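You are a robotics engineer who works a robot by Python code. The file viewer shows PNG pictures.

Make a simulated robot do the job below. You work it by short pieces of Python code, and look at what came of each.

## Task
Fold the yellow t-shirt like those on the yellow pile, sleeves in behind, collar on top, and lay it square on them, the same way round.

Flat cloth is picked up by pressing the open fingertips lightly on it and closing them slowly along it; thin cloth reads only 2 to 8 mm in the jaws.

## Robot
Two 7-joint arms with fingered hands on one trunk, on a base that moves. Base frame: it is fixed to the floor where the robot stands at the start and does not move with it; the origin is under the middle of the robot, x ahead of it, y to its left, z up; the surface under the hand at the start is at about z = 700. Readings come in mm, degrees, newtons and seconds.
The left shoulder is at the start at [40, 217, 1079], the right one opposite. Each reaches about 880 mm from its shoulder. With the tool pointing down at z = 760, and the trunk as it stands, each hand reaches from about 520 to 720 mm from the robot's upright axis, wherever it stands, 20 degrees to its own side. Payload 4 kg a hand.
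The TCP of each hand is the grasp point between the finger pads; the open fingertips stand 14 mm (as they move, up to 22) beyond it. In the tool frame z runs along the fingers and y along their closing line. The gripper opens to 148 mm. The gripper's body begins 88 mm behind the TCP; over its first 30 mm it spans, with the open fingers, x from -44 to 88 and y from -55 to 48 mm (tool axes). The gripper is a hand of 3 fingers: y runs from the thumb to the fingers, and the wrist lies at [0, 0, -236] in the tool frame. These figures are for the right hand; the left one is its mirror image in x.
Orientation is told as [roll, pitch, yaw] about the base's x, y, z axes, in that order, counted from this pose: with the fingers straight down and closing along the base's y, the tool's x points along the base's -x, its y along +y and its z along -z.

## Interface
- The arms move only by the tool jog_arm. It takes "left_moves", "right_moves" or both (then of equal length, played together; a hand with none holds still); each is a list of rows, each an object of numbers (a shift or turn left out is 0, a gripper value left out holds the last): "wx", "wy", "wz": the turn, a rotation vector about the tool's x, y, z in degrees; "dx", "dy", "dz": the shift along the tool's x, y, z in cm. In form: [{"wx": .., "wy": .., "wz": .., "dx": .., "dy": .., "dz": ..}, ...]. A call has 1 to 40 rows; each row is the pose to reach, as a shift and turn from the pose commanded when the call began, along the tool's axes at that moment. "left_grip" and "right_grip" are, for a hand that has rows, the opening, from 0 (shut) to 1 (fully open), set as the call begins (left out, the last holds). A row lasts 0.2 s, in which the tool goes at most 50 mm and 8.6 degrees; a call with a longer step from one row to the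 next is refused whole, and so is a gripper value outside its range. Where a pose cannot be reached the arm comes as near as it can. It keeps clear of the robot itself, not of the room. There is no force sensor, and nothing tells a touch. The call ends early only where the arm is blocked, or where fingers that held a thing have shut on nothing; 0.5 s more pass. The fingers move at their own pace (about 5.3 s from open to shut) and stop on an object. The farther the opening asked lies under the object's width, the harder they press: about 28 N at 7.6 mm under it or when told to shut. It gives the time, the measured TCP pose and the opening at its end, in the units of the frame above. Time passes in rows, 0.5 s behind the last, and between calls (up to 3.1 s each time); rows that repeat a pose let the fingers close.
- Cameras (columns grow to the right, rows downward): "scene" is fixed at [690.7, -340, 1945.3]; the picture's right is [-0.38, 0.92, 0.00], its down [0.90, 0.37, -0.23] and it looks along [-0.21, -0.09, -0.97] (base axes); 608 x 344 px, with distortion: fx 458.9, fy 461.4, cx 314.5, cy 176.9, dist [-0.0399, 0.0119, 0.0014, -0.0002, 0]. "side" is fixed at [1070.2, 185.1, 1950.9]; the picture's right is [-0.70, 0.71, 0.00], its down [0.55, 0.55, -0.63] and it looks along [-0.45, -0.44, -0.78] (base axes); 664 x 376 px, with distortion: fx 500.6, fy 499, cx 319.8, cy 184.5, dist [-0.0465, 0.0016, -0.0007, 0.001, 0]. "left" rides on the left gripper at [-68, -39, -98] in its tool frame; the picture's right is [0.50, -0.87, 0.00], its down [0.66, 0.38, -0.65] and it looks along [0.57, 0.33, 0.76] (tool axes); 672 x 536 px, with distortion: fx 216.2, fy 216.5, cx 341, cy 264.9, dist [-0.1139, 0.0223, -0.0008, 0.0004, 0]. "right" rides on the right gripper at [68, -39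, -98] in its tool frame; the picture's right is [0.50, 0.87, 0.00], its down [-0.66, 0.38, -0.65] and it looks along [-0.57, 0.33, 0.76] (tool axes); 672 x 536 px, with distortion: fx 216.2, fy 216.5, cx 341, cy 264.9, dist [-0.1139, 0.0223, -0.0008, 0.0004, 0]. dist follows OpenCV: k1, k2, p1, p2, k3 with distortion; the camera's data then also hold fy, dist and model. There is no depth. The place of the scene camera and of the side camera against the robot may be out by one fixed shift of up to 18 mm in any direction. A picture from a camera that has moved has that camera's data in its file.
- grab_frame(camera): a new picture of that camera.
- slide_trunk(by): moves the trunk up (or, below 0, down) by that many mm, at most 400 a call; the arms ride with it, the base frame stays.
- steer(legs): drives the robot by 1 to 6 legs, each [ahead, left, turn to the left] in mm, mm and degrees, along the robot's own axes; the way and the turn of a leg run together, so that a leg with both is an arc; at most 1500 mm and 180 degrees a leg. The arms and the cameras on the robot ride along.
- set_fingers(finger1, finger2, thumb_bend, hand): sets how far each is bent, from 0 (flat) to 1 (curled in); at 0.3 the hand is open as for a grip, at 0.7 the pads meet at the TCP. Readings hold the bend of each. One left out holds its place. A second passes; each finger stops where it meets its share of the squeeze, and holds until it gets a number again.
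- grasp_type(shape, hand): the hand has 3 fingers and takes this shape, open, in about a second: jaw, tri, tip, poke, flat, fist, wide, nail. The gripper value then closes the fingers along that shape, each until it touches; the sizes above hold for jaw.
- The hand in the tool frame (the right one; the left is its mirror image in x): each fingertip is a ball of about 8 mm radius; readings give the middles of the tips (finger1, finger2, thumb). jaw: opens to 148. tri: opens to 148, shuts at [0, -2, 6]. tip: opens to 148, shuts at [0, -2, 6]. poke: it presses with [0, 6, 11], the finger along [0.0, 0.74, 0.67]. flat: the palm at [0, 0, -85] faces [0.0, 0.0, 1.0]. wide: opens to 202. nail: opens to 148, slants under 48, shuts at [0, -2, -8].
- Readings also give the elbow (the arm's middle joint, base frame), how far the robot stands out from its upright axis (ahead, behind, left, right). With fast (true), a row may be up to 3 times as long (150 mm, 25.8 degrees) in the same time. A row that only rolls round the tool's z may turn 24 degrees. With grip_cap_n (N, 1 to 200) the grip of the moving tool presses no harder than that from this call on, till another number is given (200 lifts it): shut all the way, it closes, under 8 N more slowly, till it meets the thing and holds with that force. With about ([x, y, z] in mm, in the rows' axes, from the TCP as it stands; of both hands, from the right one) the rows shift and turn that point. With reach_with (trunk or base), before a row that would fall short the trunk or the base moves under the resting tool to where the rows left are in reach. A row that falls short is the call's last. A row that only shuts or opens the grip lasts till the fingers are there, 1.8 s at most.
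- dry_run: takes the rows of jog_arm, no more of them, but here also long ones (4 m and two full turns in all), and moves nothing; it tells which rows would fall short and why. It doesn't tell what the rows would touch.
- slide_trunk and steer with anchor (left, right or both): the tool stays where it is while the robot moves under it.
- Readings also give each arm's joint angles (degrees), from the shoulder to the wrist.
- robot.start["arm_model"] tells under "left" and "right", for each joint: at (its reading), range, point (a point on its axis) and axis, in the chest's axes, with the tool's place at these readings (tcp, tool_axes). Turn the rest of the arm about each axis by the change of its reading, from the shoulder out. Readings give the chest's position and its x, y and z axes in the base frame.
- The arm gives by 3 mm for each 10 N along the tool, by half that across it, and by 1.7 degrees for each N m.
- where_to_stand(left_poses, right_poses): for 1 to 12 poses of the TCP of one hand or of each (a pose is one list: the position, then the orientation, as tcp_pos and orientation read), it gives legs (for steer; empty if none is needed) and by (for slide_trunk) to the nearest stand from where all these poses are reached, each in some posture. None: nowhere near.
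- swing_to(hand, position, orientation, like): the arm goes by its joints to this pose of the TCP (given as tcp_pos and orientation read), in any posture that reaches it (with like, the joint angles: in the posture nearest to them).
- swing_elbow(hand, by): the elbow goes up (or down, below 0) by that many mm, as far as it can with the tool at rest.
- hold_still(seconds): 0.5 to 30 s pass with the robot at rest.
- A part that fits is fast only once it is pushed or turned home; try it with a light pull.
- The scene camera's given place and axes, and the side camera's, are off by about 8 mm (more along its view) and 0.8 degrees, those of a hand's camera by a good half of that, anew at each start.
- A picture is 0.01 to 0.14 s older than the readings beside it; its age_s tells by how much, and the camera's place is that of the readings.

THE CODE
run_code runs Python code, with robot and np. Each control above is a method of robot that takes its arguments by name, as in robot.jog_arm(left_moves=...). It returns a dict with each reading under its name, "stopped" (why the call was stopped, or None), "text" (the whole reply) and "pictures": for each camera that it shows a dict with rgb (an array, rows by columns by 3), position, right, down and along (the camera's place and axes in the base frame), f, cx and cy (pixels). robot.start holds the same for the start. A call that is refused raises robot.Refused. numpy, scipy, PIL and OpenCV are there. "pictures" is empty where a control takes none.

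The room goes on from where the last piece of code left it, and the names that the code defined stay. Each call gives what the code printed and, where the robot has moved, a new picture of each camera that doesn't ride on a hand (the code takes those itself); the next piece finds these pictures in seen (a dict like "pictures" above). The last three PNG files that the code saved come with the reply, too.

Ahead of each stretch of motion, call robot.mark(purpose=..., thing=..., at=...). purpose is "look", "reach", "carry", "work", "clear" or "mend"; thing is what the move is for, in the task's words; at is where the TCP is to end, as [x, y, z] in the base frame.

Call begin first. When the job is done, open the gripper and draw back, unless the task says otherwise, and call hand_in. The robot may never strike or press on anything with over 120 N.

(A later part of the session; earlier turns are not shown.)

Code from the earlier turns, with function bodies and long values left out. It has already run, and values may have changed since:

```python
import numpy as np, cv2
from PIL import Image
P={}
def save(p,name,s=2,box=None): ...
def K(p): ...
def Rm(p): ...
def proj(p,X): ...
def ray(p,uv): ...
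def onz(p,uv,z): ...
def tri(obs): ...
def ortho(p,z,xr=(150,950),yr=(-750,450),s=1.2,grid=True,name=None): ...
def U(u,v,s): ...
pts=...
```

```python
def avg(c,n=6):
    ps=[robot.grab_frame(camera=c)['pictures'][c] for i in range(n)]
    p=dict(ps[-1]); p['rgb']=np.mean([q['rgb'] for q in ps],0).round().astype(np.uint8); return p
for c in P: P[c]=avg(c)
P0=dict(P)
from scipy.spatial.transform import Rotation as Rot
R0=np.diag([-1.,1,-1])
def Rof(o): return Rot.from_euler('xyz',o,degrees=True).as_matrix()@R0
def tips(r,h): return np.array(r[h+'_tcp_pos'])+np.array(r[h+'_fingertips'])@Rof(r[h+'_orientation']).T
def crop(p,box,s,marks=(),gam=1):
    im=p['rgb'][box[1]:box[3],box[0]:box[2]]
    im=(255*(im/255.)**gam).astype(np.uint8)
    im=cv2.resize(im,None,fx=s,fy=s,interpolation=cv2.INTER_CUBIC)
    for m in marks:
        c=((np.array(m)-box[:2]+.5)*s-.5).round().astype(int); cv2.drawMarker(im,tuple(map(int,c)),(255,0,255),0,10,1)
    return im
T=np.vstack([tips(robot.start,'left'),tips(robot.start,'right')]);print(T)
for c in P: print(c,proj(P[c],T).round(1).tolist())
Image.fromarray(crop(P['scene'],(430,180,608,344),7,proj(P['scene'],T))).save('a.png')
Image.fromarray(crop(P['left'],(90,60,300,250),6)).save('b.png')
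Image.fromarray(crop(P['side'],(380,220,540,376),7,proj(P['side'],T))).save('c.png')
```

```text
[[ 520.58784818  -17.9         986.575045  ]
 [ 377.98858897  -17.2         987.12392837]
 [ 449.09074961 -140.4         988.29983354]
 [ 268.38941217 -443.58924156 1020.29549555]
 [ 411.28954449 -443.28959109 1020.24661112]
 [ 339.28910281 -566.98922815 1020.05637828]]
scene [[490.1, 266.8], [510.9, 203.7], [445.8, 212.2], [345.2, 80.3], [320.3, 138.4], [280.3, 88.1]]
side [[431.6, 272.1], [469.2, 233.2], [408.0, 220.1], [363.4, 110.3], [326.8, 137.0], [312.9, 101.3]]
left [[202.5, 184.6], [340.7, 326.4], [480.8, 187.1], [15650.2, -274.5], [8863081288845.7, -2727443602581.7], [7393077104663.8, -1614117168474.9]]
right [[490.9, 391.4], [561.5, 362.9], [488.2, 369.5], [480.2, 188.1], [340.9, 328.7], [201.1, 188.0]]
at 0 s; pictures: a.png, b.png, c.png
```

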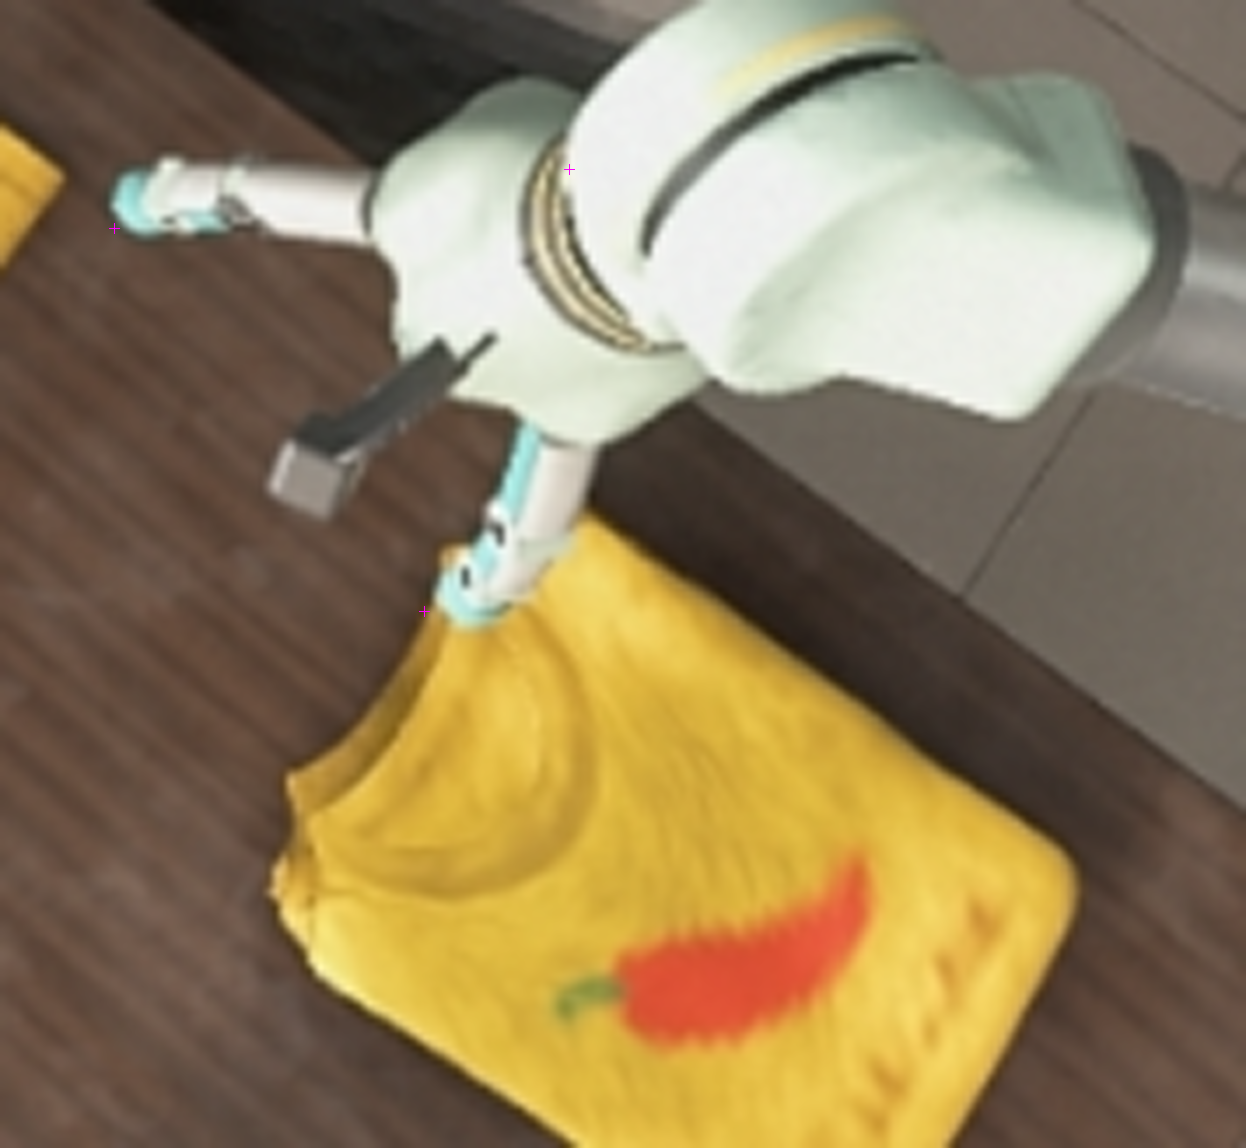

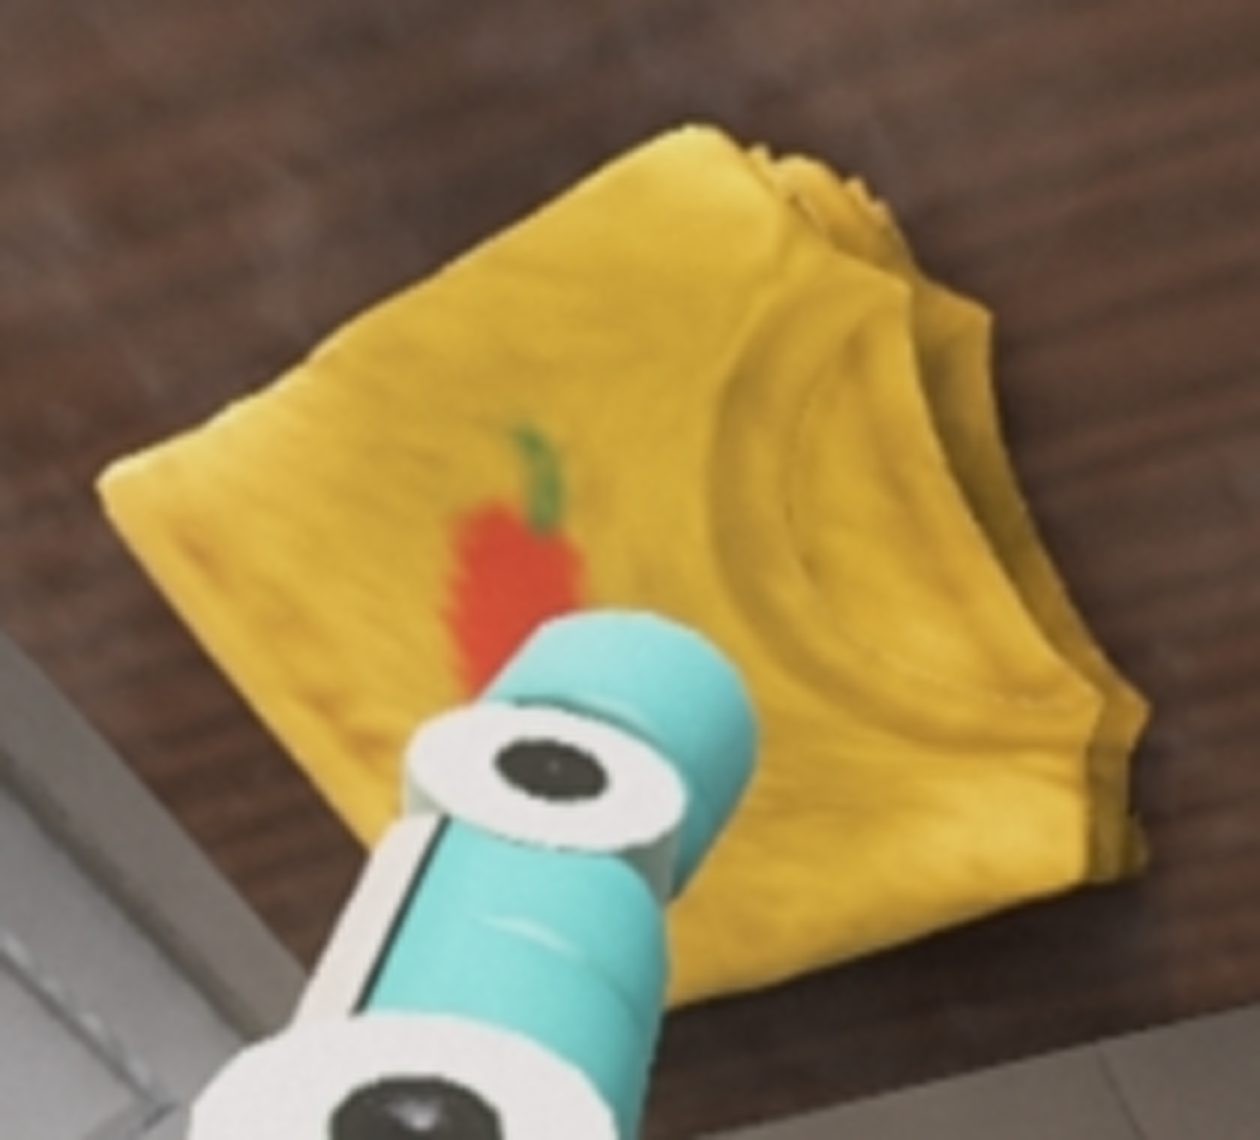

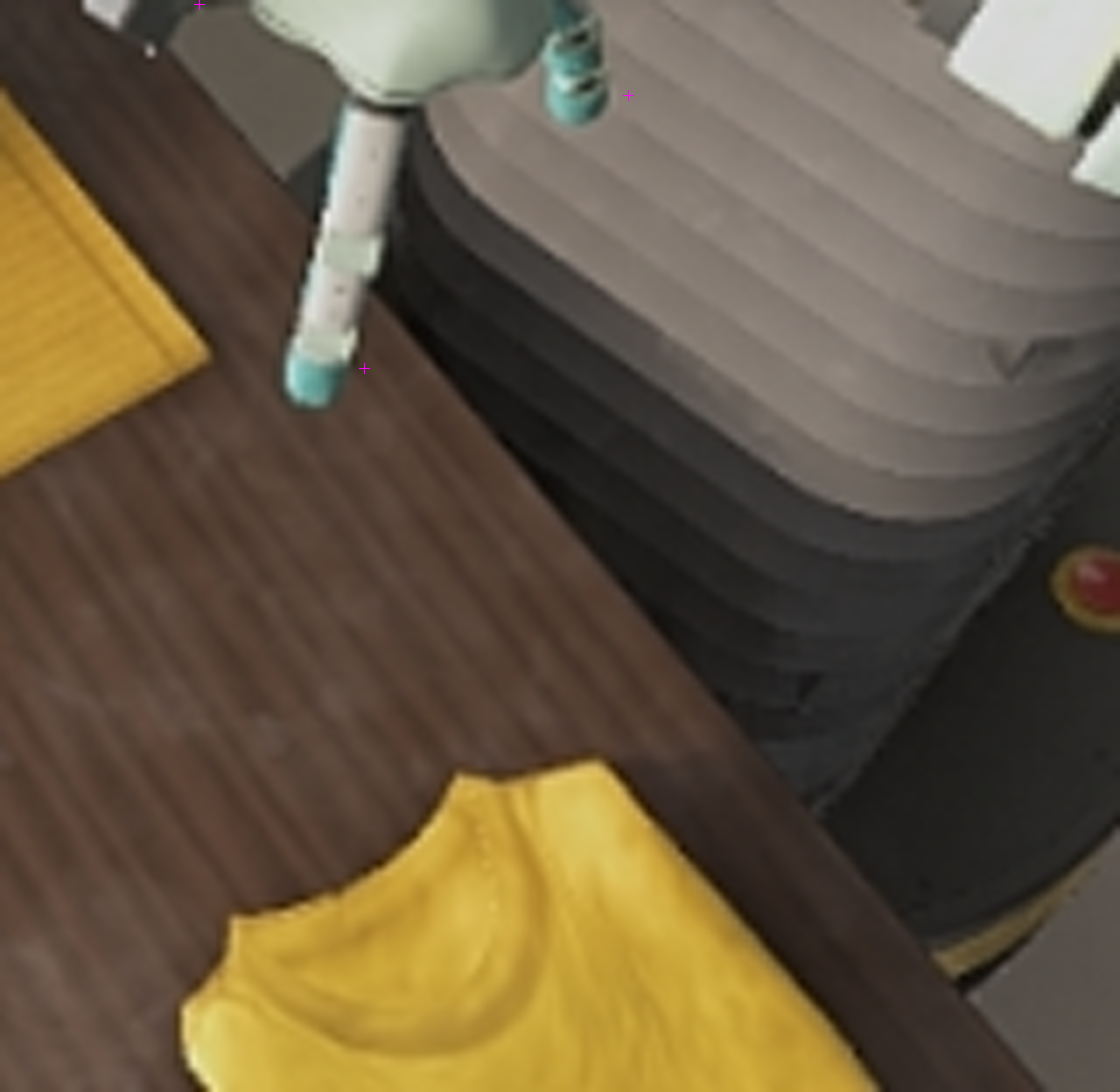

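```python
from scipy.optimize import least_squares
def C(u,v,box,s): return ((u+.5)/s-.5+box[0],(v+.5)/s-.5+box[1])
known=[('scene',T[2],C(138,203,(430,180),7)),('scene',T[0],C(468,595,(430,180),7)),('scene',T[4],U(808,337,2.5)),('scene',T[5],U(706,208,2.5)),
('side',T[0],C(314,381,(380,220),7)),('side',T[1],C(577,97,(380,220),7)),('side',T[4],U(798,347,2.5)),('side',T[5],U(762,257,2.5)),
('right',T[1],U(1121,727,2))]
pts['hemL']['scene']=C(66,177,(430,180),7); pts['hemL']['side']=C(212,355,(380,220),7)
free={'pNeckFar':dict(scene=C(308,822,(430,180),7),left=C(908,283,(90,60),6),side=C(232,916,(380,220),7)),
'pNeckNear':dict(left=C(1098,692,(90,60),6),side=C(459,771,(380,220),7)),
'pShNear':dict(left=C(1085,880,(90,60),6),side=C(600,758,(380,220),7)),
'pStem':dict(scene=C(565,1012,(430,180),7),left=C(520,430,(90,60),6)),
'pStemB':dict(scene=C(622,988,(430,180),7),left=C(545,532,(90,60),6)),
'pNeckFarLow':dict(scene=C(288,775,(430,180),7),left=C(992,315,(90,60),6)),
}
cams=['scene','side','left','right']
def adj(p,x):
    q=dict(p); R=Rot.from_rotvec(np.radians(x[3:])).as_matrix()
    M=R.T@Rm(p); q['position']=p['position']+Rm(p).T@x[:3]; q['right'],q['down'],q['along']=M; return q
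names=list(pts); fn=list(free)
x0=np.concatenate([np.zeros(24),[702],np.concatenate([tri([(P0[c],uv) for c,uv in pts[n].items()])[0][:2] for n in names]),np.concatenate([tri([(P0[c],uv) for c,uv in free[n].items()])[0] for n in fn])])
def res(x):
    Q={c:adj(P0[c],x[6*i:6*i+6]) for i,c in enumerate(cams)}; r=[]
    for i,c in enumerate(cams):
        sp,sa=(12,.7) if i<2 else (3,.45); r+=list(x[6*i:6*i+3]/sp)+list(x[6*i+3:6*i+6]/sa)
    r.append((x[24]-702)/10)
    for c,X,uv in known: r+=list((proj(Q[c],X)-uv)/.8)
    for j,n in enumerate(names):
        X=np.r_[x[25+2*j:27+2*j],x[24]]
        for c,uv in pts[n].items(): r+=list((proj(Q[c],X)-uv)/.6)
    o=25+2*len(names)
    for j,n in enumerate(fn):
        for c,uv in free[n].items(): r+=list((proj(Q[c],x[o+3*j:o+3*j+3])-uv)/.7)
    return np.array(r)
S=least_squares(res,x0,loss='soft_l1');x=S.x
print(S.cost,np.abs(S.fun).max()); print(x[:24].reshape(4,6).round(2),x[24]); 
cov=np.linalg.inv(S.jac.T@S.jac);print('sd z',cov[24,24]**.5)
CAL={c:x[6*i:6*i+6].copy() for i,c in enumerate(cams)}
Q={c:adj(P0[c],CAL[c]) for c in cams}
SP={n:x[25+2*j:27+2*j] for j,n in enumerate(names)}
for n in SP: print(n,SP[n].round(1))
o=25+2*len(names)
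for j,n in enumerate(fn): print(n,x[o+3*j:o+3*j+3].round(1))
d=SP['hemL']-SP['hemR'];print(np.degrees(np.arctan2(d[1],d[0]))-90,np.linalg.norm(d))
d=(SP['neckL']+SP['neckR']-SP['hemL']-SP['hemR'])/2;print(np.degrees(np.arctan2(d[1],d[0])),np.linalg.norm(d))
```

```text
19.067666984540562 3.6129141066214743
[[ 9.64  1.94 13.1  -0.36 -0.9   0.11]
 [10.05  1.5   4.07  0.32  0.42  0.6 ]
 [-0.38 -1.01  3.16 -0.03 -0.62 -0.91]
 [ 5.24  0.7   3.27  0.2   0.21  0.19]] 702.4700201031803
sd z 2.602871623458053
hemR [ 284.1 -465.8]
hemL [ 380.5 -115.3]
slRtop [ 621.8 -663. ]
slRbot [ 542. -576.]
pitR [ 563.7 -546.4]
slLbot [ 657.6 -154.3]
slLtop [ 771.5 -119.7]
pitL [ 662.2 -190.6]
neckR [ 798.1 -480.7]
neckL [ 829.2 -366.4]
pNeckFar [575.5  37.1 738.9]
pNeckNear [475.8  62.4 736.2]
pShNear [436.9  98.5 742.5]
pStem [604.8 136.3 753.1]
pStemB [588.  156.6 745.1]
pNeckFarLow [561.4  29.9 723.5]
-15.381073231481253 363.4727027486868
-15.44359386198261 499.3679255558459
at 0 s; pictures: none, as the robot has not moved
```

```python
TH=-15.4
RT=Rot.from_euler('z',TH,degrees=True).as_matrix()
def B(u,v,z): return RT@np.array([u,v,z],float)
def UV(X): 
    X=np.asarray(X,float)
    if X.shape[-1]==2: X=np.r_[X,0]
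    return X@RT
def cal(c,p): return adj(p,CAL[c])
def orthoT(p,z,ur=(250,1050),vr=(-650,550),s=1.2,step=50,name=None,gam=1,marks=(),alpha=.2):
    us=ur[1]-np.arange(int((ur[1]-ur[0])*s))/s; vs=vr[1]-np.arange(int((vr[1]-vr[0])*s))/s
    X,Y=np.meshgrid(us,vs,indexing='ij'); uv=proj(p,np.stack([X,Y,np.full_like(X,z)],-1)@RT.T).astype(np.float32)
    im=cv2.remap(p['rgb'],uv[...,0],uv[...,1],cv2.INTER_CUBIC); im=(255*(im/255.)**gam).astype(np.uint8)
    if step:
        ov=im.copy()
        U_=range(int(np.ceil(ur[0]/step)*step),ur[1],step);V_=range(int(np.ceil(vr[0]/step)*step),vr[1],step)
        for a in U_: r=int(round((ur[1]-a)*s)); cv2.line(ov,(0,r),(im.shape[1],r),(255,255,255),1)
        for a in V_: c=int(round((vr[1]-a)*s)); cv2.line(ov,(c,0),(c,im.shape[0]),(255,255,255),1)
        im=cv2.addWeighted(im,1-alpha,ov,alpha,0)
        for a in U_: cv2.putText(im,str(a),(2,int((ur[1]-a)*s)),0,.4,(0,255,255),1)
        for a in V_: cv2.putText(im,str(a),(int((vr[1]-a)*s)-12,12),0,.4,(0,255,255),1)
    for m in marks: cv2.drawMarker(im,(int(round((vr[1]-m[1])*s)),int(round((ur[1]-m[0])*s))),(255,0,255),0,10,1)
    if name: Image.fromarray(im).save(name)
    return im
for n in SP: print(n,UV(SP[n]).round(0))
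for j,n in enumerate(fn): print(n,UV(x[o+3*j:o+3*j+3]).round(0))
orthoT(Q['side'],702,name='a.png',gam=.7)
a=orthoT(Q['left'],742,(330,650),(120,480),2.2,20);b=orthoT(Q['scene'],742,(330,650),(120,480),2.2,20)
Image.fromarray(np.hstack([a,b])).save('b.png')
orthoT(Q['left'],702,(0,800),(-500,700),name='c.png',gam=.7);
```

```text
hemR [ 398. -374.    0.]
hemL [397. -10.   0.]
slRtop [ 776. -474.    0.]
slRbot [ 676. -411.    0.]
pitR [ 689. -377.    0.]
slLbot [675.  26.   0.]
slLtop [776.  90.   0.]
pitL [689.  -8.   0.]
neckR [ 897. -251.    0.]
neckL [ 897. -133.    0.]
pNeckFar [545. 189. 739.]
pNeckNear [442. 187. 736.]
pShNear [395. 211. 743.]
pStem [547. 292. 753.]
pStemB [525. 307. 745.]
pNeckFarLow [533. 178. 724.]
at 0 s; pictures: a.png, b.png, c.png
```

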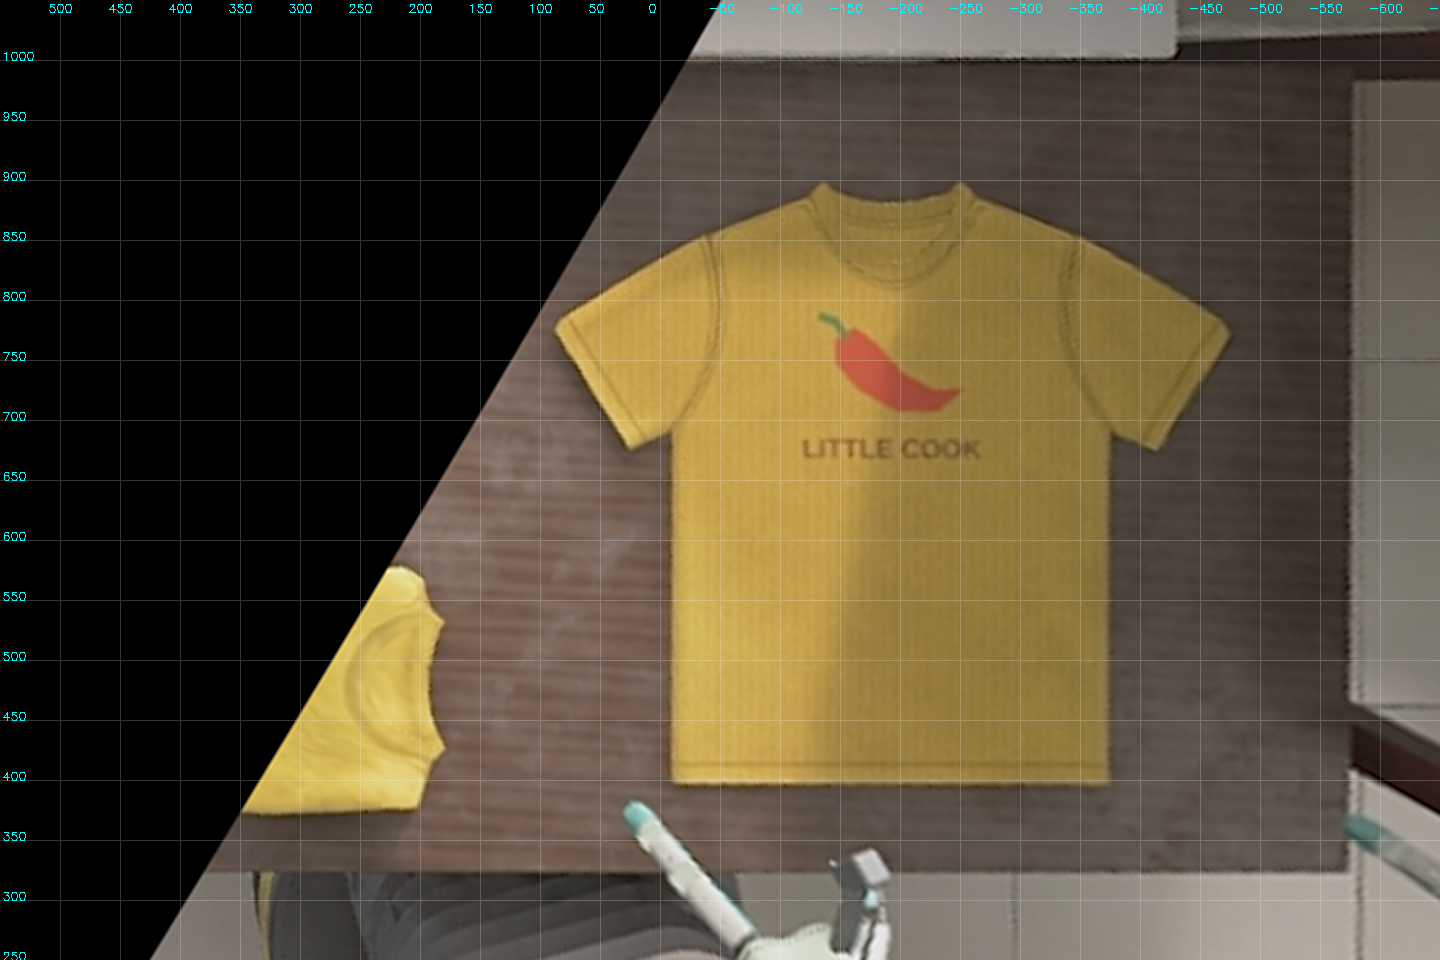

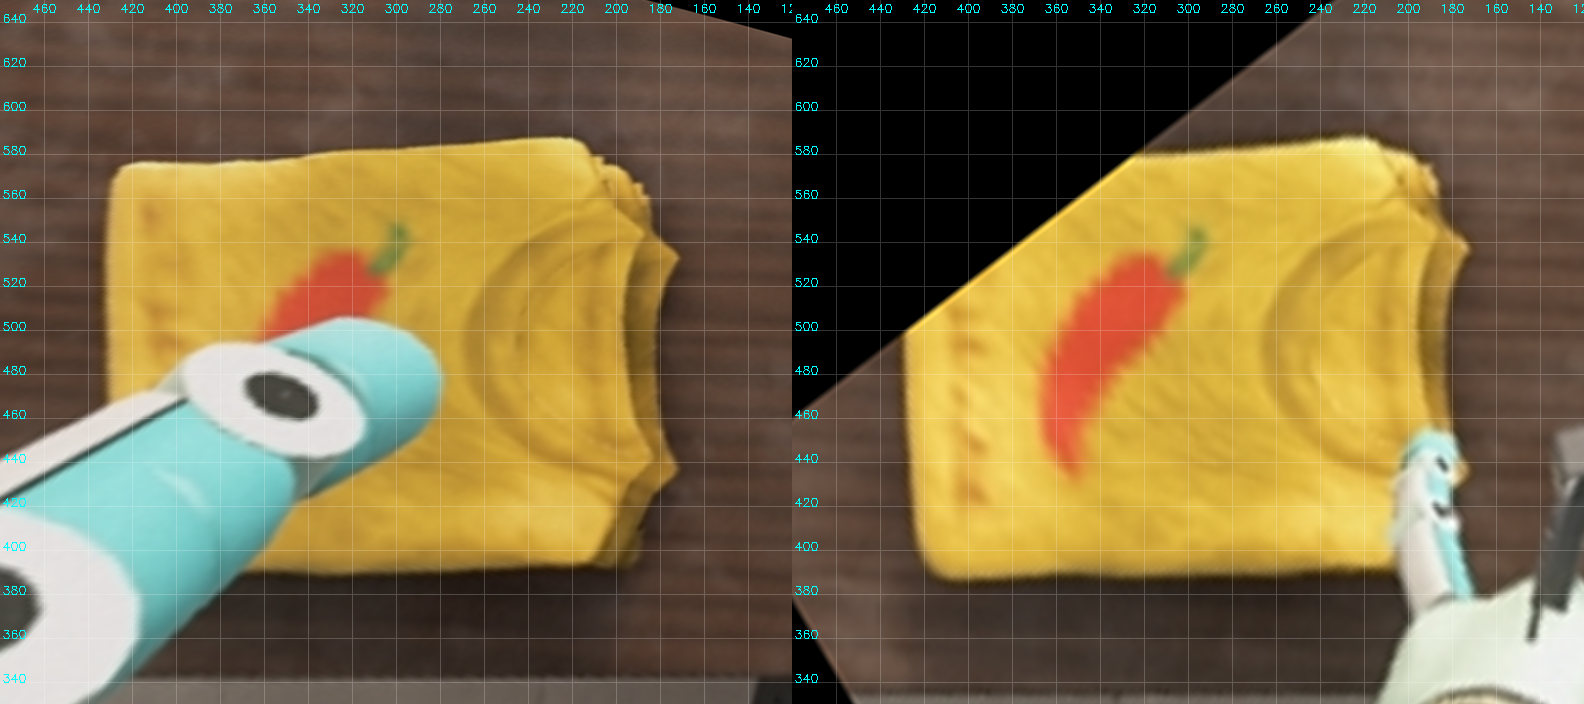

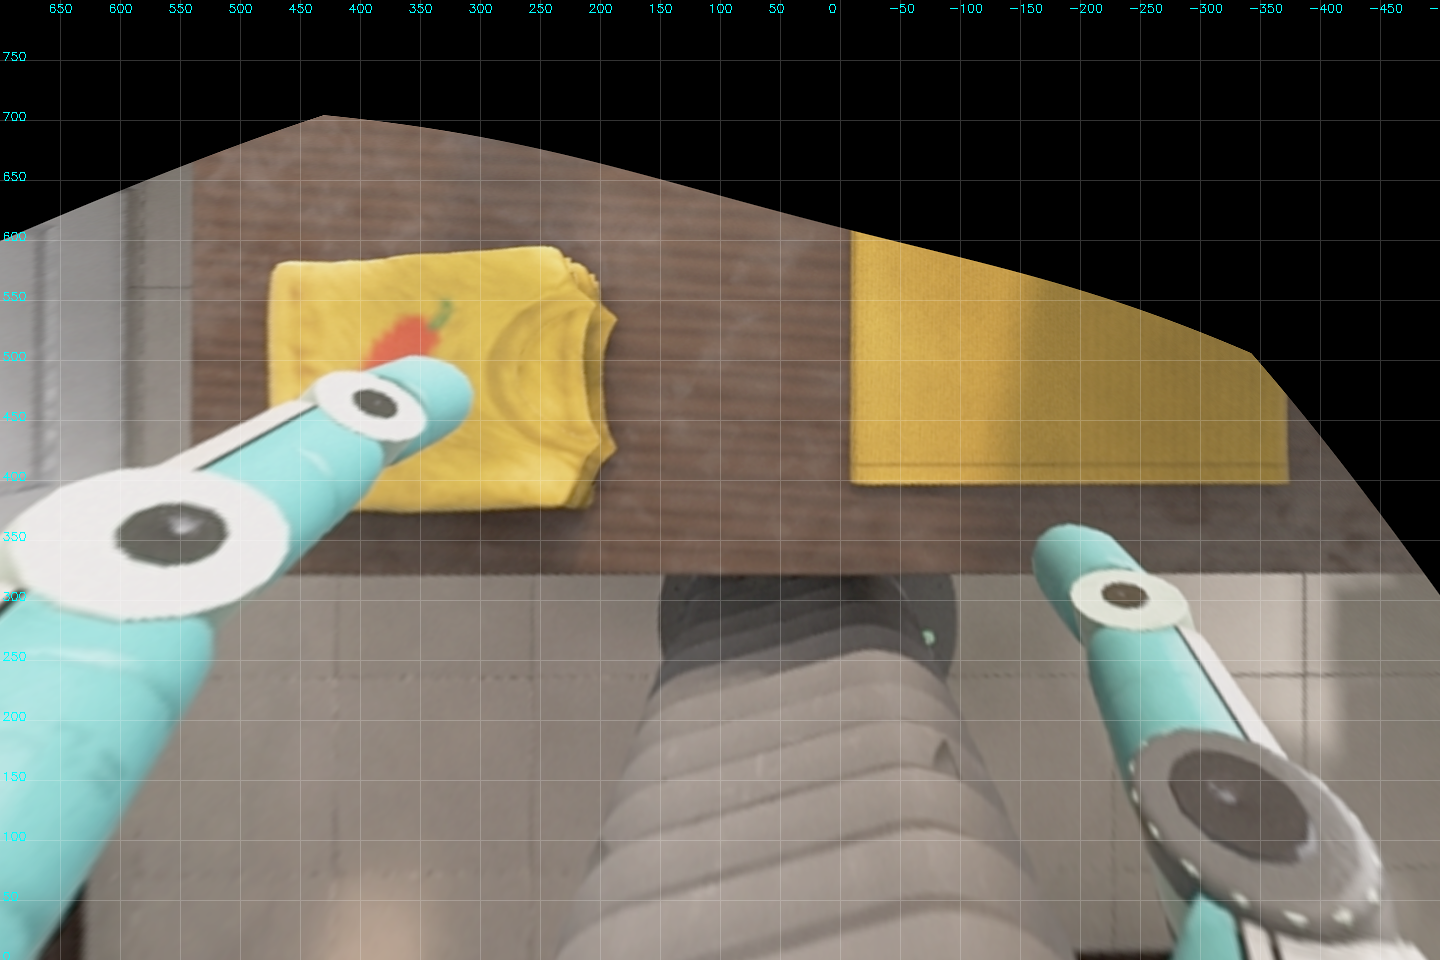

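```python
for n,ob in {'chestBotR':dict(scene=U(1243,184,2.5),side=U(1202,388,2.5)),'chestTopR':dict(scene=U(1345,65,2.5),side=U(1262,232,2.5)),
 'tabl2 front corner':dict(scene=U(683,125,2.5),side=U(790,270,2.5)),'tabl2 back':dict(scene=U(230,645,2.5),side=U(268,483,2.5)),
 'sill':dict(scene=U(443,733,2.5),side=U(386,637,2.5)),'card':dict(scene=U(360,442,2.5),side=U(445,383,2.5))}.items():
    X,e=tri([(Q[c],uv) for c,uv in ob.items()]);print(n,X.round(),UV(X).round(),e)
def overlay(c,polys,s=2,gam=.6):
    p=Q[c]; im=crop(p,(0,0,p['rgb'].shape[1],p['rgb'].shape[0]),s,gam=gam)
    for col,pl in polys:
        uv=((proj(p,pl)+.5)*s-.5); uv=uv[np.abs(uv).max(1)<3000]
        cv2.polylines(im,[uv.round().astype(np.int32)],False,col,1)
    return im
t=np.linspace(0,2*np.pi,80)
def circ(r,z): return np.c_[r*np.cos(t),r*np.sin(t),np.full_like(t,z)]
def rect(a,b,z):
    c=np.array([[a,b],[a,-b],[-a,-b],[-a,b],[a,b]],float); return np.vstack([np.c_[np.linspace(c[i],c[i+1],20),np.full(20,z)] for i in range(4)])
pl=[((255,0,0),circ(280,250)),((0,255,0),rect(150,170,700)),((0,0,255),rect(150,170,300))]
for c,n in (('side','a'),('left','b'),('right','c')): Image.fromarray(overlay(c,pl)).save(n+'.png')
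```

```text
chestBotR [  98. -135.  948.] [ 131. -104.  948.] [0.3, 0.3]
chestTopR [ 103. -134. 1168.] [ 135. -102. 1168.] [5.4, 5.4]
tabl2 front corner [ 194. -672.  844.] [ 365. -596.  844.] [2.4, 2.4]
tabl2 back [ 853. -865.  825.] [1052. -608.  825.] [0.6, 0.6]
sill [ 859. -664.  724.] [1004. -412.  724.] [0.3, 0.3]
card [ 626. -829.  845.] [ 823. -633.  845.] [1.0, 1.0]
at 0 s; pictures: a.png, b.png, c.png
```

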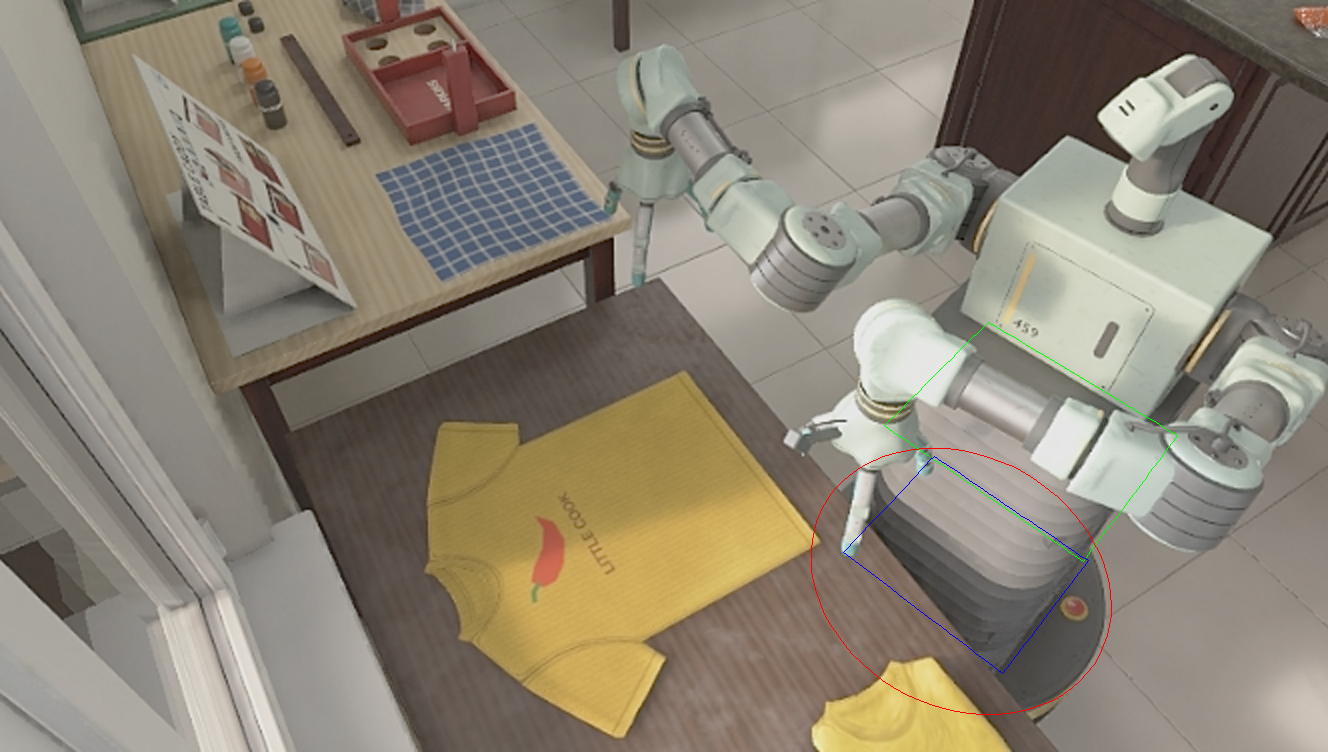

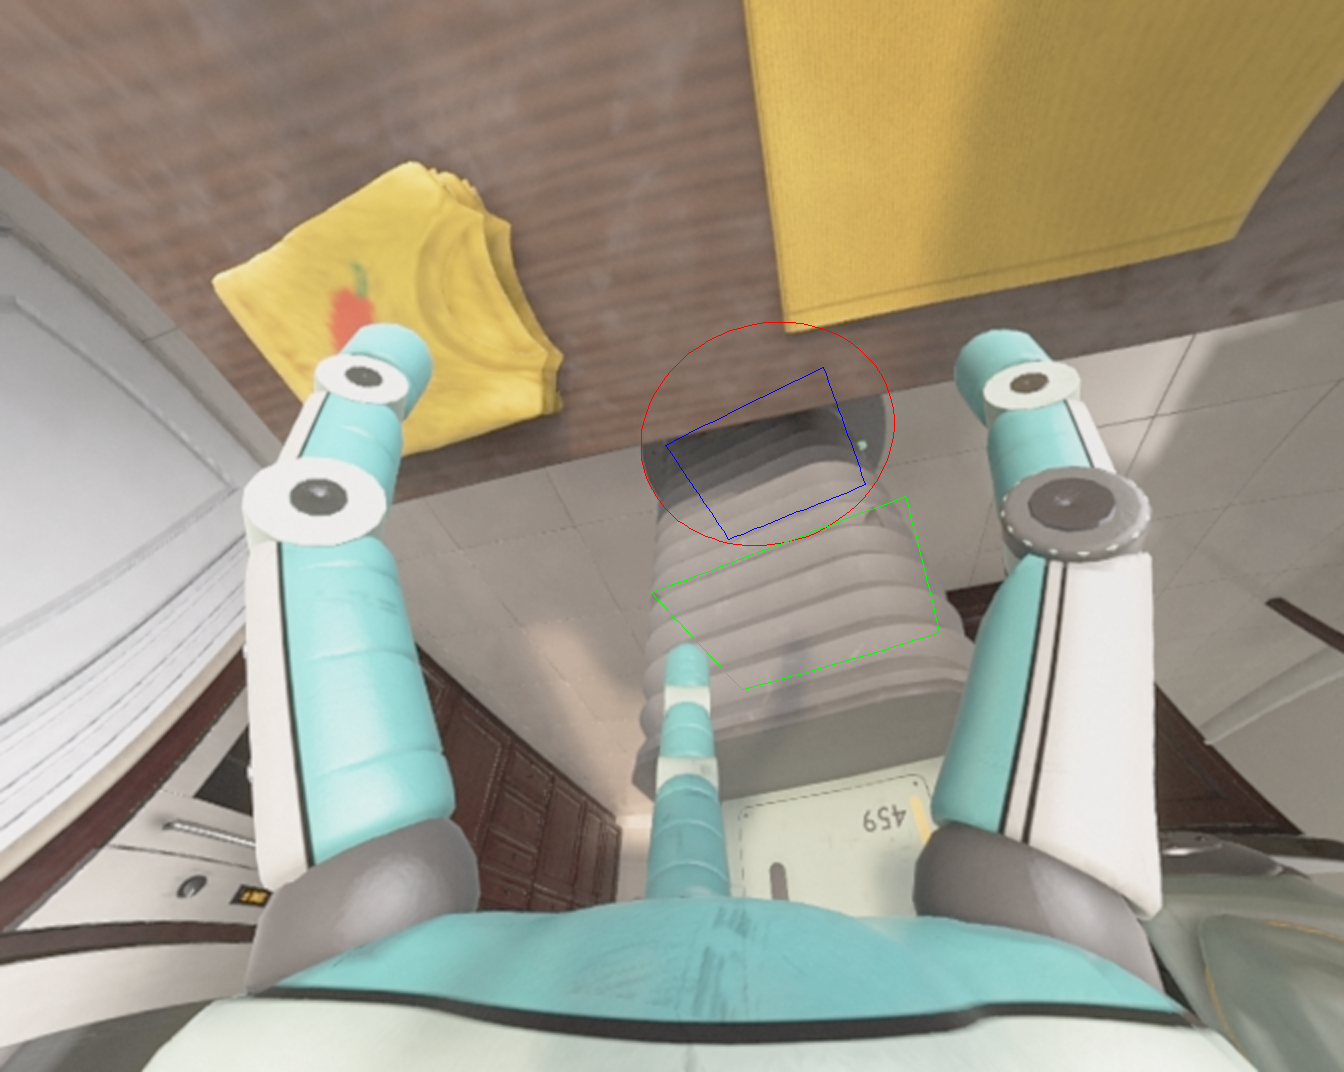

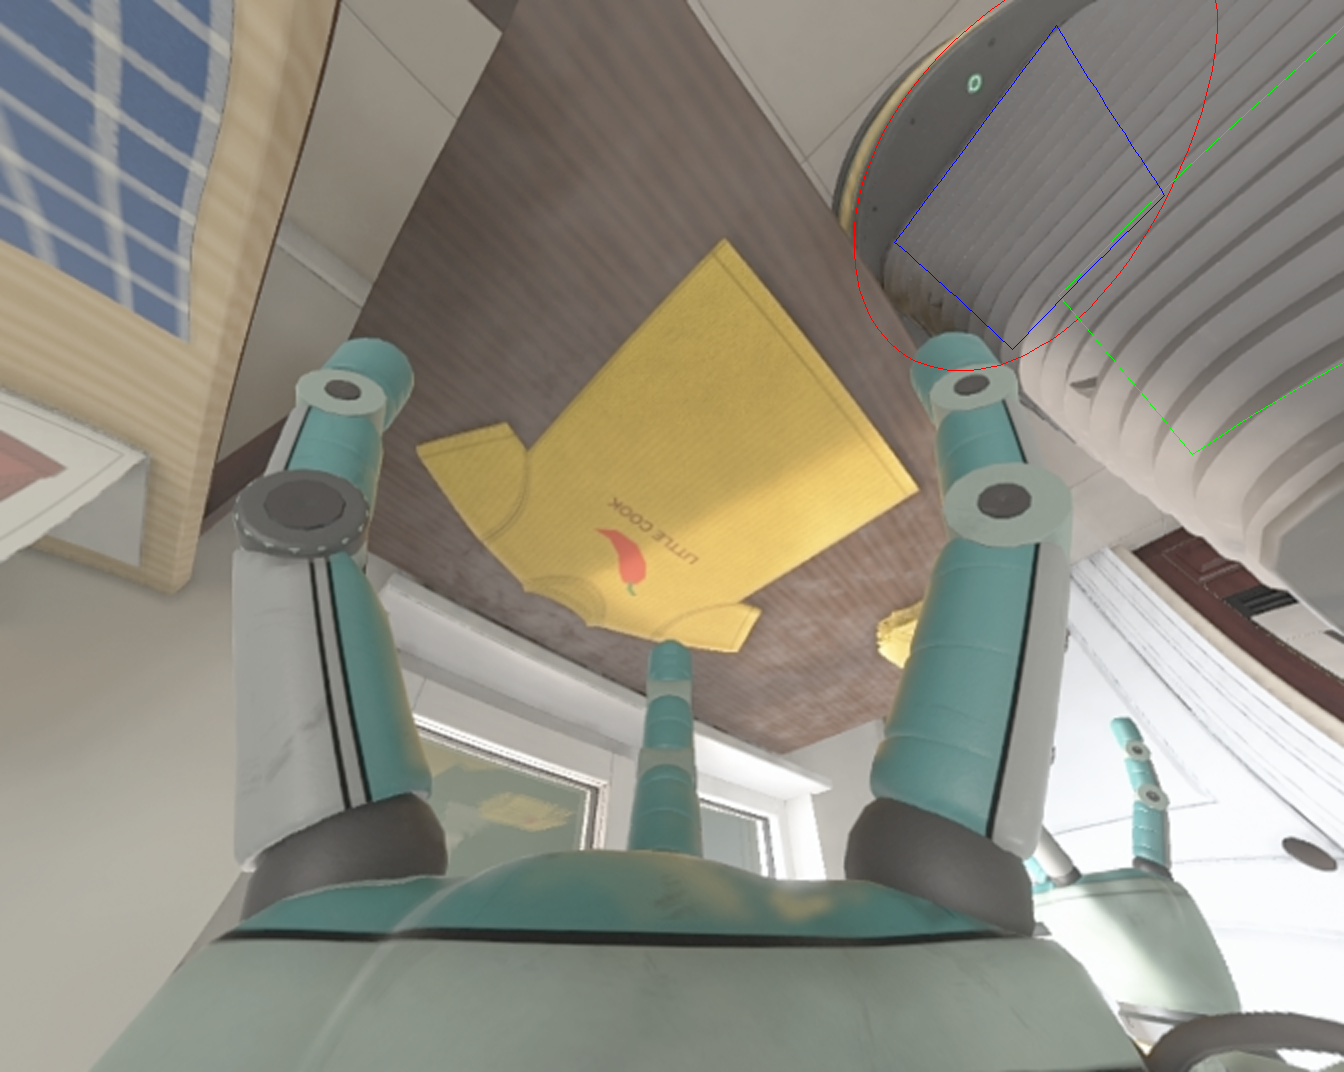

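```python
AM=robot.start['arm_model']
def rod(a,t):
    Kx=np.array([[0,-a[2],a[1]],[a[2],0,-a[0]],[-a[1],a[0],0]]); return np.eye(3)+np.sin(t)*Kx+(1-np.cos(t))*Kx@Kx
MM={h:dict(at=np.array(AM[h]['at']),rng=np.array(AM[h]['range']),pt=np.array(AM[h]['point']),ax=np.array([np.array(a)/np.linalg.norm(a) for a in AM[h]['axis']]),tcp=np.array(AM[h]['tcp']),R=np.array(AM[h]['tool_axes']).T) for h in AM}
def fk(h,q):
    m=MM[h];R=np.eye(3);t=np.zeros(3);ps=[];axs=[]
    for i in range(7):
        ps.append(R@m['pt'][i]+t);axs.append(R@m['ax'][i])
        Ri=rod(m['ax'][i],np.radians(q[i]-m['at'][i])); t=t+R@(m['pt'][i]-Ri@m['pt'][i]); R=R@Ri
    return R@m['tcp']+t,R@m['R'],np.array(ps),np.array(axs)
def ik(h,p,R,q0,it=60,center=0.03):
    m=MM[h];q=np.array(q0,float);mid=m['rng'].mean(1);half=(m['rng'][:,1]-m['rng'][:,0])/2
    for k in range(it):
        pp,RR,ps,axs=fk(h,q); e=np.r_[p-pp,200*Rot.from_matrix(R@RR.T).as_rotvec()]
        J=np.vstack([np.cross(axs,pp-ps).T,200*axs.T])*np.pi/180
        Ji=J.T@np.linalg.inv(J@J.T+.05*np.eye(6)); dq=Ji@e
        if k<it-8: dq+=(np.eye(7)-Ji@J)@(-center*100*((q-mid)/half)**5*3)
        dq*=min(1,12/np.abs(dq).max()); q=np.clip(q+dq,m['rng'][:,0]+2,m['rng'][:,1]-2)
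    pp,RR,ps,axs=fk(h,q)
    return q,np.linalg.norm(p-pp)+200*np.linalg.norm(Rot.from_matrix(R@RR.T).as_rotvec()),ps,pp
for h in MM:
    ps=MM[h]['pt'];print(np.linalg.norm(ps[3]-ps[1]),np.linalg.norm(ps[5]-ps[3]),np.linalg.norm(MM[h]['tcp']-ps[5]))
    for q4 in (2,10,20,30,50):
        q=MM[h]['at'].copy();q[3]=q4;ps=fk(h,q)[2];print(q4,np.linalg.norm(ps[5]-ps[1]))
def pose(u,v,z,yawT): return list(B(u,v,z).round(1))+[0,0,yawT+TH]
for yl in (0,180):
  for yr in (0,180):
    r=robot.where_to_stand(left_poses=[pose(850,-97,720,yl)],right_poses=[pose(420,-97,720,yr)]);print(yl,yr,r['text'])
    r=robot.where_to_stand(right_poses=[pose(850,-97,720,yl)],left_poses=[pose(420,-97,720,yr)]);print(' m',yl,yr,r['text'])
```

```text
366.48941321680763 279.4505501873274 235.7074033627285
2 644.0350324265761
10 645.9210922820262
20 643.9342226509191
30 637.1368938706705
50 609.3680732761121
366.44655817731456 279.3722606129678 235.70543056959892
2 643.9115431933479
10 645.7996666595044
20 643.8162876449009
30 637.0234363073993
50 609.2663954764738
0 0 legs: None
by: None
 m 0 0 legs: None
by: None
0 180 legs: None
by: None
 m 0 180 legs: None
by: None
180 0 legs: None
by: None
 m 180 0 legs: None
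by: None
180 180 legs: None
by: None
 m 180 180 legs: None
by: None
at 0 s; pictures: scene, side
```

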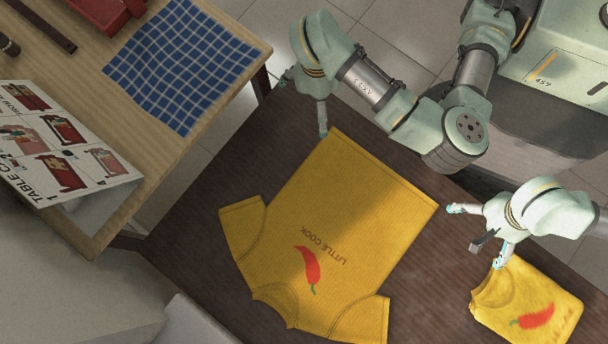

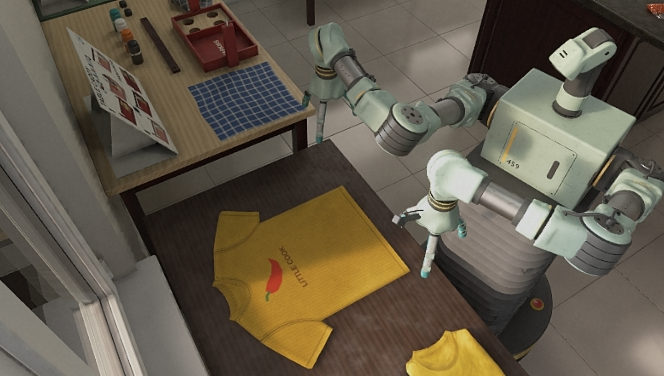

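```python
def Rz(a): return Rot.from_euler('z',a,degrees=True).as_matrix()
def RtoolT(yaw,tu=0,tv=0):
    # table-frame tool orientation; tu: fingers lean toward +u (deg); tv: fingers lean toward +v
    return Rot.from_euler('y',-tu,degrees=True).as_matrix()@Rot.from_euler('x',tv,degrees=True).as_matrix()@Rz(yaw)@R0
def torob(st,p,R):
    u0,v0,ph,zc=st; M=Rz(ph).T
    return M@(np.array(p,float)-[u0,v0,0])-[5,0,zc],M@R
def segd(a,b,c,d):
    A=np.linspace(a,b,15);Bb=np.linspace(c,d,15);return np.linalg.norm(A[:,None]-Bb[None],axis=2).min()
def chain(ps,pp): return [(ps[1],ps[3]),(ps[3],ps[5]),(ps[5],pp)]
def armgap(a,b): return min(segd(*s1,*s2) for s1 in a for s2 in b)
def bodygap(c):
    X=np.vstack([np.linspace(*s,12) for s in c])[4:]
    d1=np.linalg.norm(np.maximum(np.abs(X-[-5,0,-20])-[100,135,110],0),axis=1)
    d2=np.linalg.norm(np.maximum(np.abs(X-[-5,0,-530])-[170,190,400],0),axis=1)
    return min(d1.min(),d2.min())
def ext(ph): a=np.radians(abs(ph)); return 110*np.cos(a)+130*np.sin(a)+60
for ph in (-45,-55,-65,-75):
  u0=322-ext(ph)-22
  for dv in (80,130,180,230,280):
    st=(u0,-97+dv,ph,1030); out=[]
    cs=[]
    for h,u in (('left',850),('right',420)):
        p,R=torob(st,(u,-97,715),RtoolT(0)); q,e,ps,pp=ik(h,p,R,MM[h]['at']); cs.append(chain(ps,pp)); out+=[round(np.linalg.norm(p+[0,0,236]-ps[1])),round(e),q.round().astype(int).tolist(),round(bodygap(cs[-1]))]
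    print(ph,round(u0),dv,out,round(armgap(*cs)))
```

```text
-45 70 80 [637, 0, [84, 39, -101, 30, -109, 95, -83], 157, 491, 593, [-5, -21, -36, 97, 9, 162, -45], 0] 368
-45 70 130 [655, 8, [83, 25, -101, 7, -106, 97, -92], 135, 483, 623, [7, -21, -21, 103, 6, 162, -52], 0] 368
-45 70 180 [676, 29, [83, 19, -104, 4, -102, 95, -89], 129, 480, 642, [19, -21, -9, 108, 4, 162, -57], 0] 385
-45 70 230 [700, 52, [85, 22, -105, 18, -102, 89, -76], 134, 483, 641, [28, -21, 2, 112, 4, 162, -61], 0] 405
-45 70 280 [727, 76, [84, 15, -104, 9, -100, 85, -75], 125, 491, 613, [36, -21, 11, 114, 9, 162, -63], 0] 403
-55 70 80 [608, 0, [84, 60, -99, 50, -111, 93, -72], 183, 515, 797, [16, -19, -76, 62, -94, 162, -148], 0] 217
-55 70 130 [624, 0, [84, 51, -100, 41, -110, 94, -74], 173, 510, 610, [-6, -21, -40, 89, 7, 162, -51], 0] 385
-55 70 180 [644, 0, [83, 38, -100, 20, -108, 97, -83], 154, 510, 651, [8, -21, -21, 97, 7, 162, -58], 0] 400
-55 70 230 [667, 20, [84, 32, -104, 16, -103, 94, -80], 147, 515, 684, [21, -21, -7, 102, 4, 162, -63], 0] 403
-55 70 280 [692, 44, [83, 25, -104, 6, -100, 92, -81], 135, 524, 695, [31, -21, 4, 106, 3, 162, -65], 0] 406
-65 76 80 [582, 0, [79, 78, -93, 63, -114, 92, -68], 198, 531, 754, [46, -8, -75, 96, -102, 162, -170], 0] 269
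-65 76 130 [595, 0, [82, 71, -96, 57, -113, 93, -67], 193, 529, 815, [14, -15, -64, 77, -94, 162, -139], 0] 223
-65 76 180 [613, 0, [84, 62, -98, 48, -111, 93, -68], 186, 531, 642, [-9, -21, -47, 78, -1, 162, -53], 0] 394
-65 76 230 [634, 0, [83, 52, -99, 33, -109, 95, -73], 173, 538, 677, [8, -21, -24, 89, 7, 162, -63], 0] 399
-65 76 280 [658, 12, [82, 36, -102, 6, -103, 97, -85], 149, 550, 727, [22, -21, -5, 95, 4, 162, -68], 0] 403
-75 86 80 [558, 0, [68, 94, -87, 72, -107, 86, -63], 208, 538, 724, [44, -6, -58, 117, -111, 151, -170], 0] 267
-75 86 130 [569, 0, [72, 88, -88, 68, -111, 90, -62], 204, 539, 907, [16, -11, -37, 116, -99, 162, -126], 0] 293
-75 86 180 [584, 0, [77, 81, -91, 62, -113, 92, -62], 200, 544, 889, [5, -15, -44, 95, -94, 162, -115], 0] 259
-75 86 230 [602, 0, [81, 73, -95, 54, -112, 93, -63], 195, 554, 798, [-16, -21, -31, 58, -50, 162, -52], 0] 398
-75 86 280 [625, 0, [82, 63, -97, 41, -110, 94, -66], 186, 569, 702, [6, -21, -30, 79, 6, 162, -66], 0] 398
at 0 s; pictures: none, as the robot has not moved
```

```python
rng=np.random.default_rng(0)
def ikall(h,p,R,n=12):
    m=MM[h];sol=[]
    for i in range(n):
        q0=rng.uniform(m['rng'][:,0]*.8,m['rng'][:,1]*.8);q0[0]=rng.uniform(30,120);q0[1]=rng.uniform(0,60);q0[3]=60
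        q,e,ps,pp=ik(h,p,R,q0,50)
        if e<2: sol.append((q,ps,pp))
    return sol
import time
t0=time.time()
for ph,dv in ((-55,130),(-65,180),(-65,230),(-75,230),(-75,280)):
    u0=322-ext(ph)-22
    st=(u0,-97+dv,ph,1030)
    p,R=torob(st,(850,-97,715),RtoolT(0)); q,e,ps,pp=ik('left',p,R,MM['left']['at']);cl=chain(ps,pp)
    p,R=torob(st,(420,-97,715),RtoolT(0)); print(ph,dv,'right target',p.round())
    for q,ps,pp in ikall('right',p,R):
        c=chain(ps,pp);print('   ',q.round().astype(int),ps[3].round(),round(bodygap(c)),round(armgap(c,cl)))
print(time.time()-t0)
```

```text
-55 130 right target [ 302.  212. -315.]
    [  85  -21 -101   87 -124   97  115] [364. -57. -33.] 64 209
    [  83  -21  -99   87  115 -100   -5] [363. -58. -43.] 64 209
    [  82  -21  -98   87 -129  102  112] [363. -59. -48.] 64 209
    [  79  -20  -95   87  114 -107   -3] [361. -61. -66.] 63 209
-65 180 right target [ 304.  236. -315.]
-65 230 right target [ 349.  215. -315.]
    [  73  -20  -87   79  112 -117  -19] [355. -64. -94.] 62 241
    [  66  -20  -80   79  110 -128  -15] [ 342.  -60. -126.] 57 241
    [  77  -20  -92   79  113 -109  -21] [361. -64. -73.] 64 241
    [  78  -20  -93   79  114 -107  -22] [362. -64. -66.] 64 241
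-75 230 right target [ 304.  263. -315.]
-75 280 right target [ 352.  250. -315.]
0.7606730461120605
at 0 s; pictures: none, as the robot has not moved
```

```python
def rr(a,b,r,z,cx=0):
    o=[]
    for sx,sy,a0 in ((1,1,0),(-1,1,90),(-1,-1,180),(1,-1,270)):
        an=np.radians(a0+np.linspace(0,90,10)); o.append(np.c_[cx+sx*(a-r)+r*np.cos(an),sy*(b-r)+r*np.sin(an)])
    o=np.vstack(o+[o[0][:1]]); o=np.vstack([np.linspace(o[i],o[i+1],5) for i in range(len(o)-1)]); return np.c_[o,np.full(len(o),z)]
pl=[(c,rr(165,190,60,z)) for c,z in (((255,0,0),300),((0,255,0),500),((0,0,255),700),((255,0,255),870))]
Image.fromarray(overlay('side',pl,4)[500:1504,1600:2500]).save('a.png')
Image.fromarray(overlay('right',pl,2.5)[0:900,900:]).save('b.png')
Image.fromarray(np.hstack([overlay('left',pl,4)[700:1700,1200:2100],np.pad(overlay('scene',pl,4)[0:1000,1600:],((0,0),(0,0),(0,0)))])).save('c.png')
```

```text
at 0 s; pictures: a.png, b.png, c.png
```

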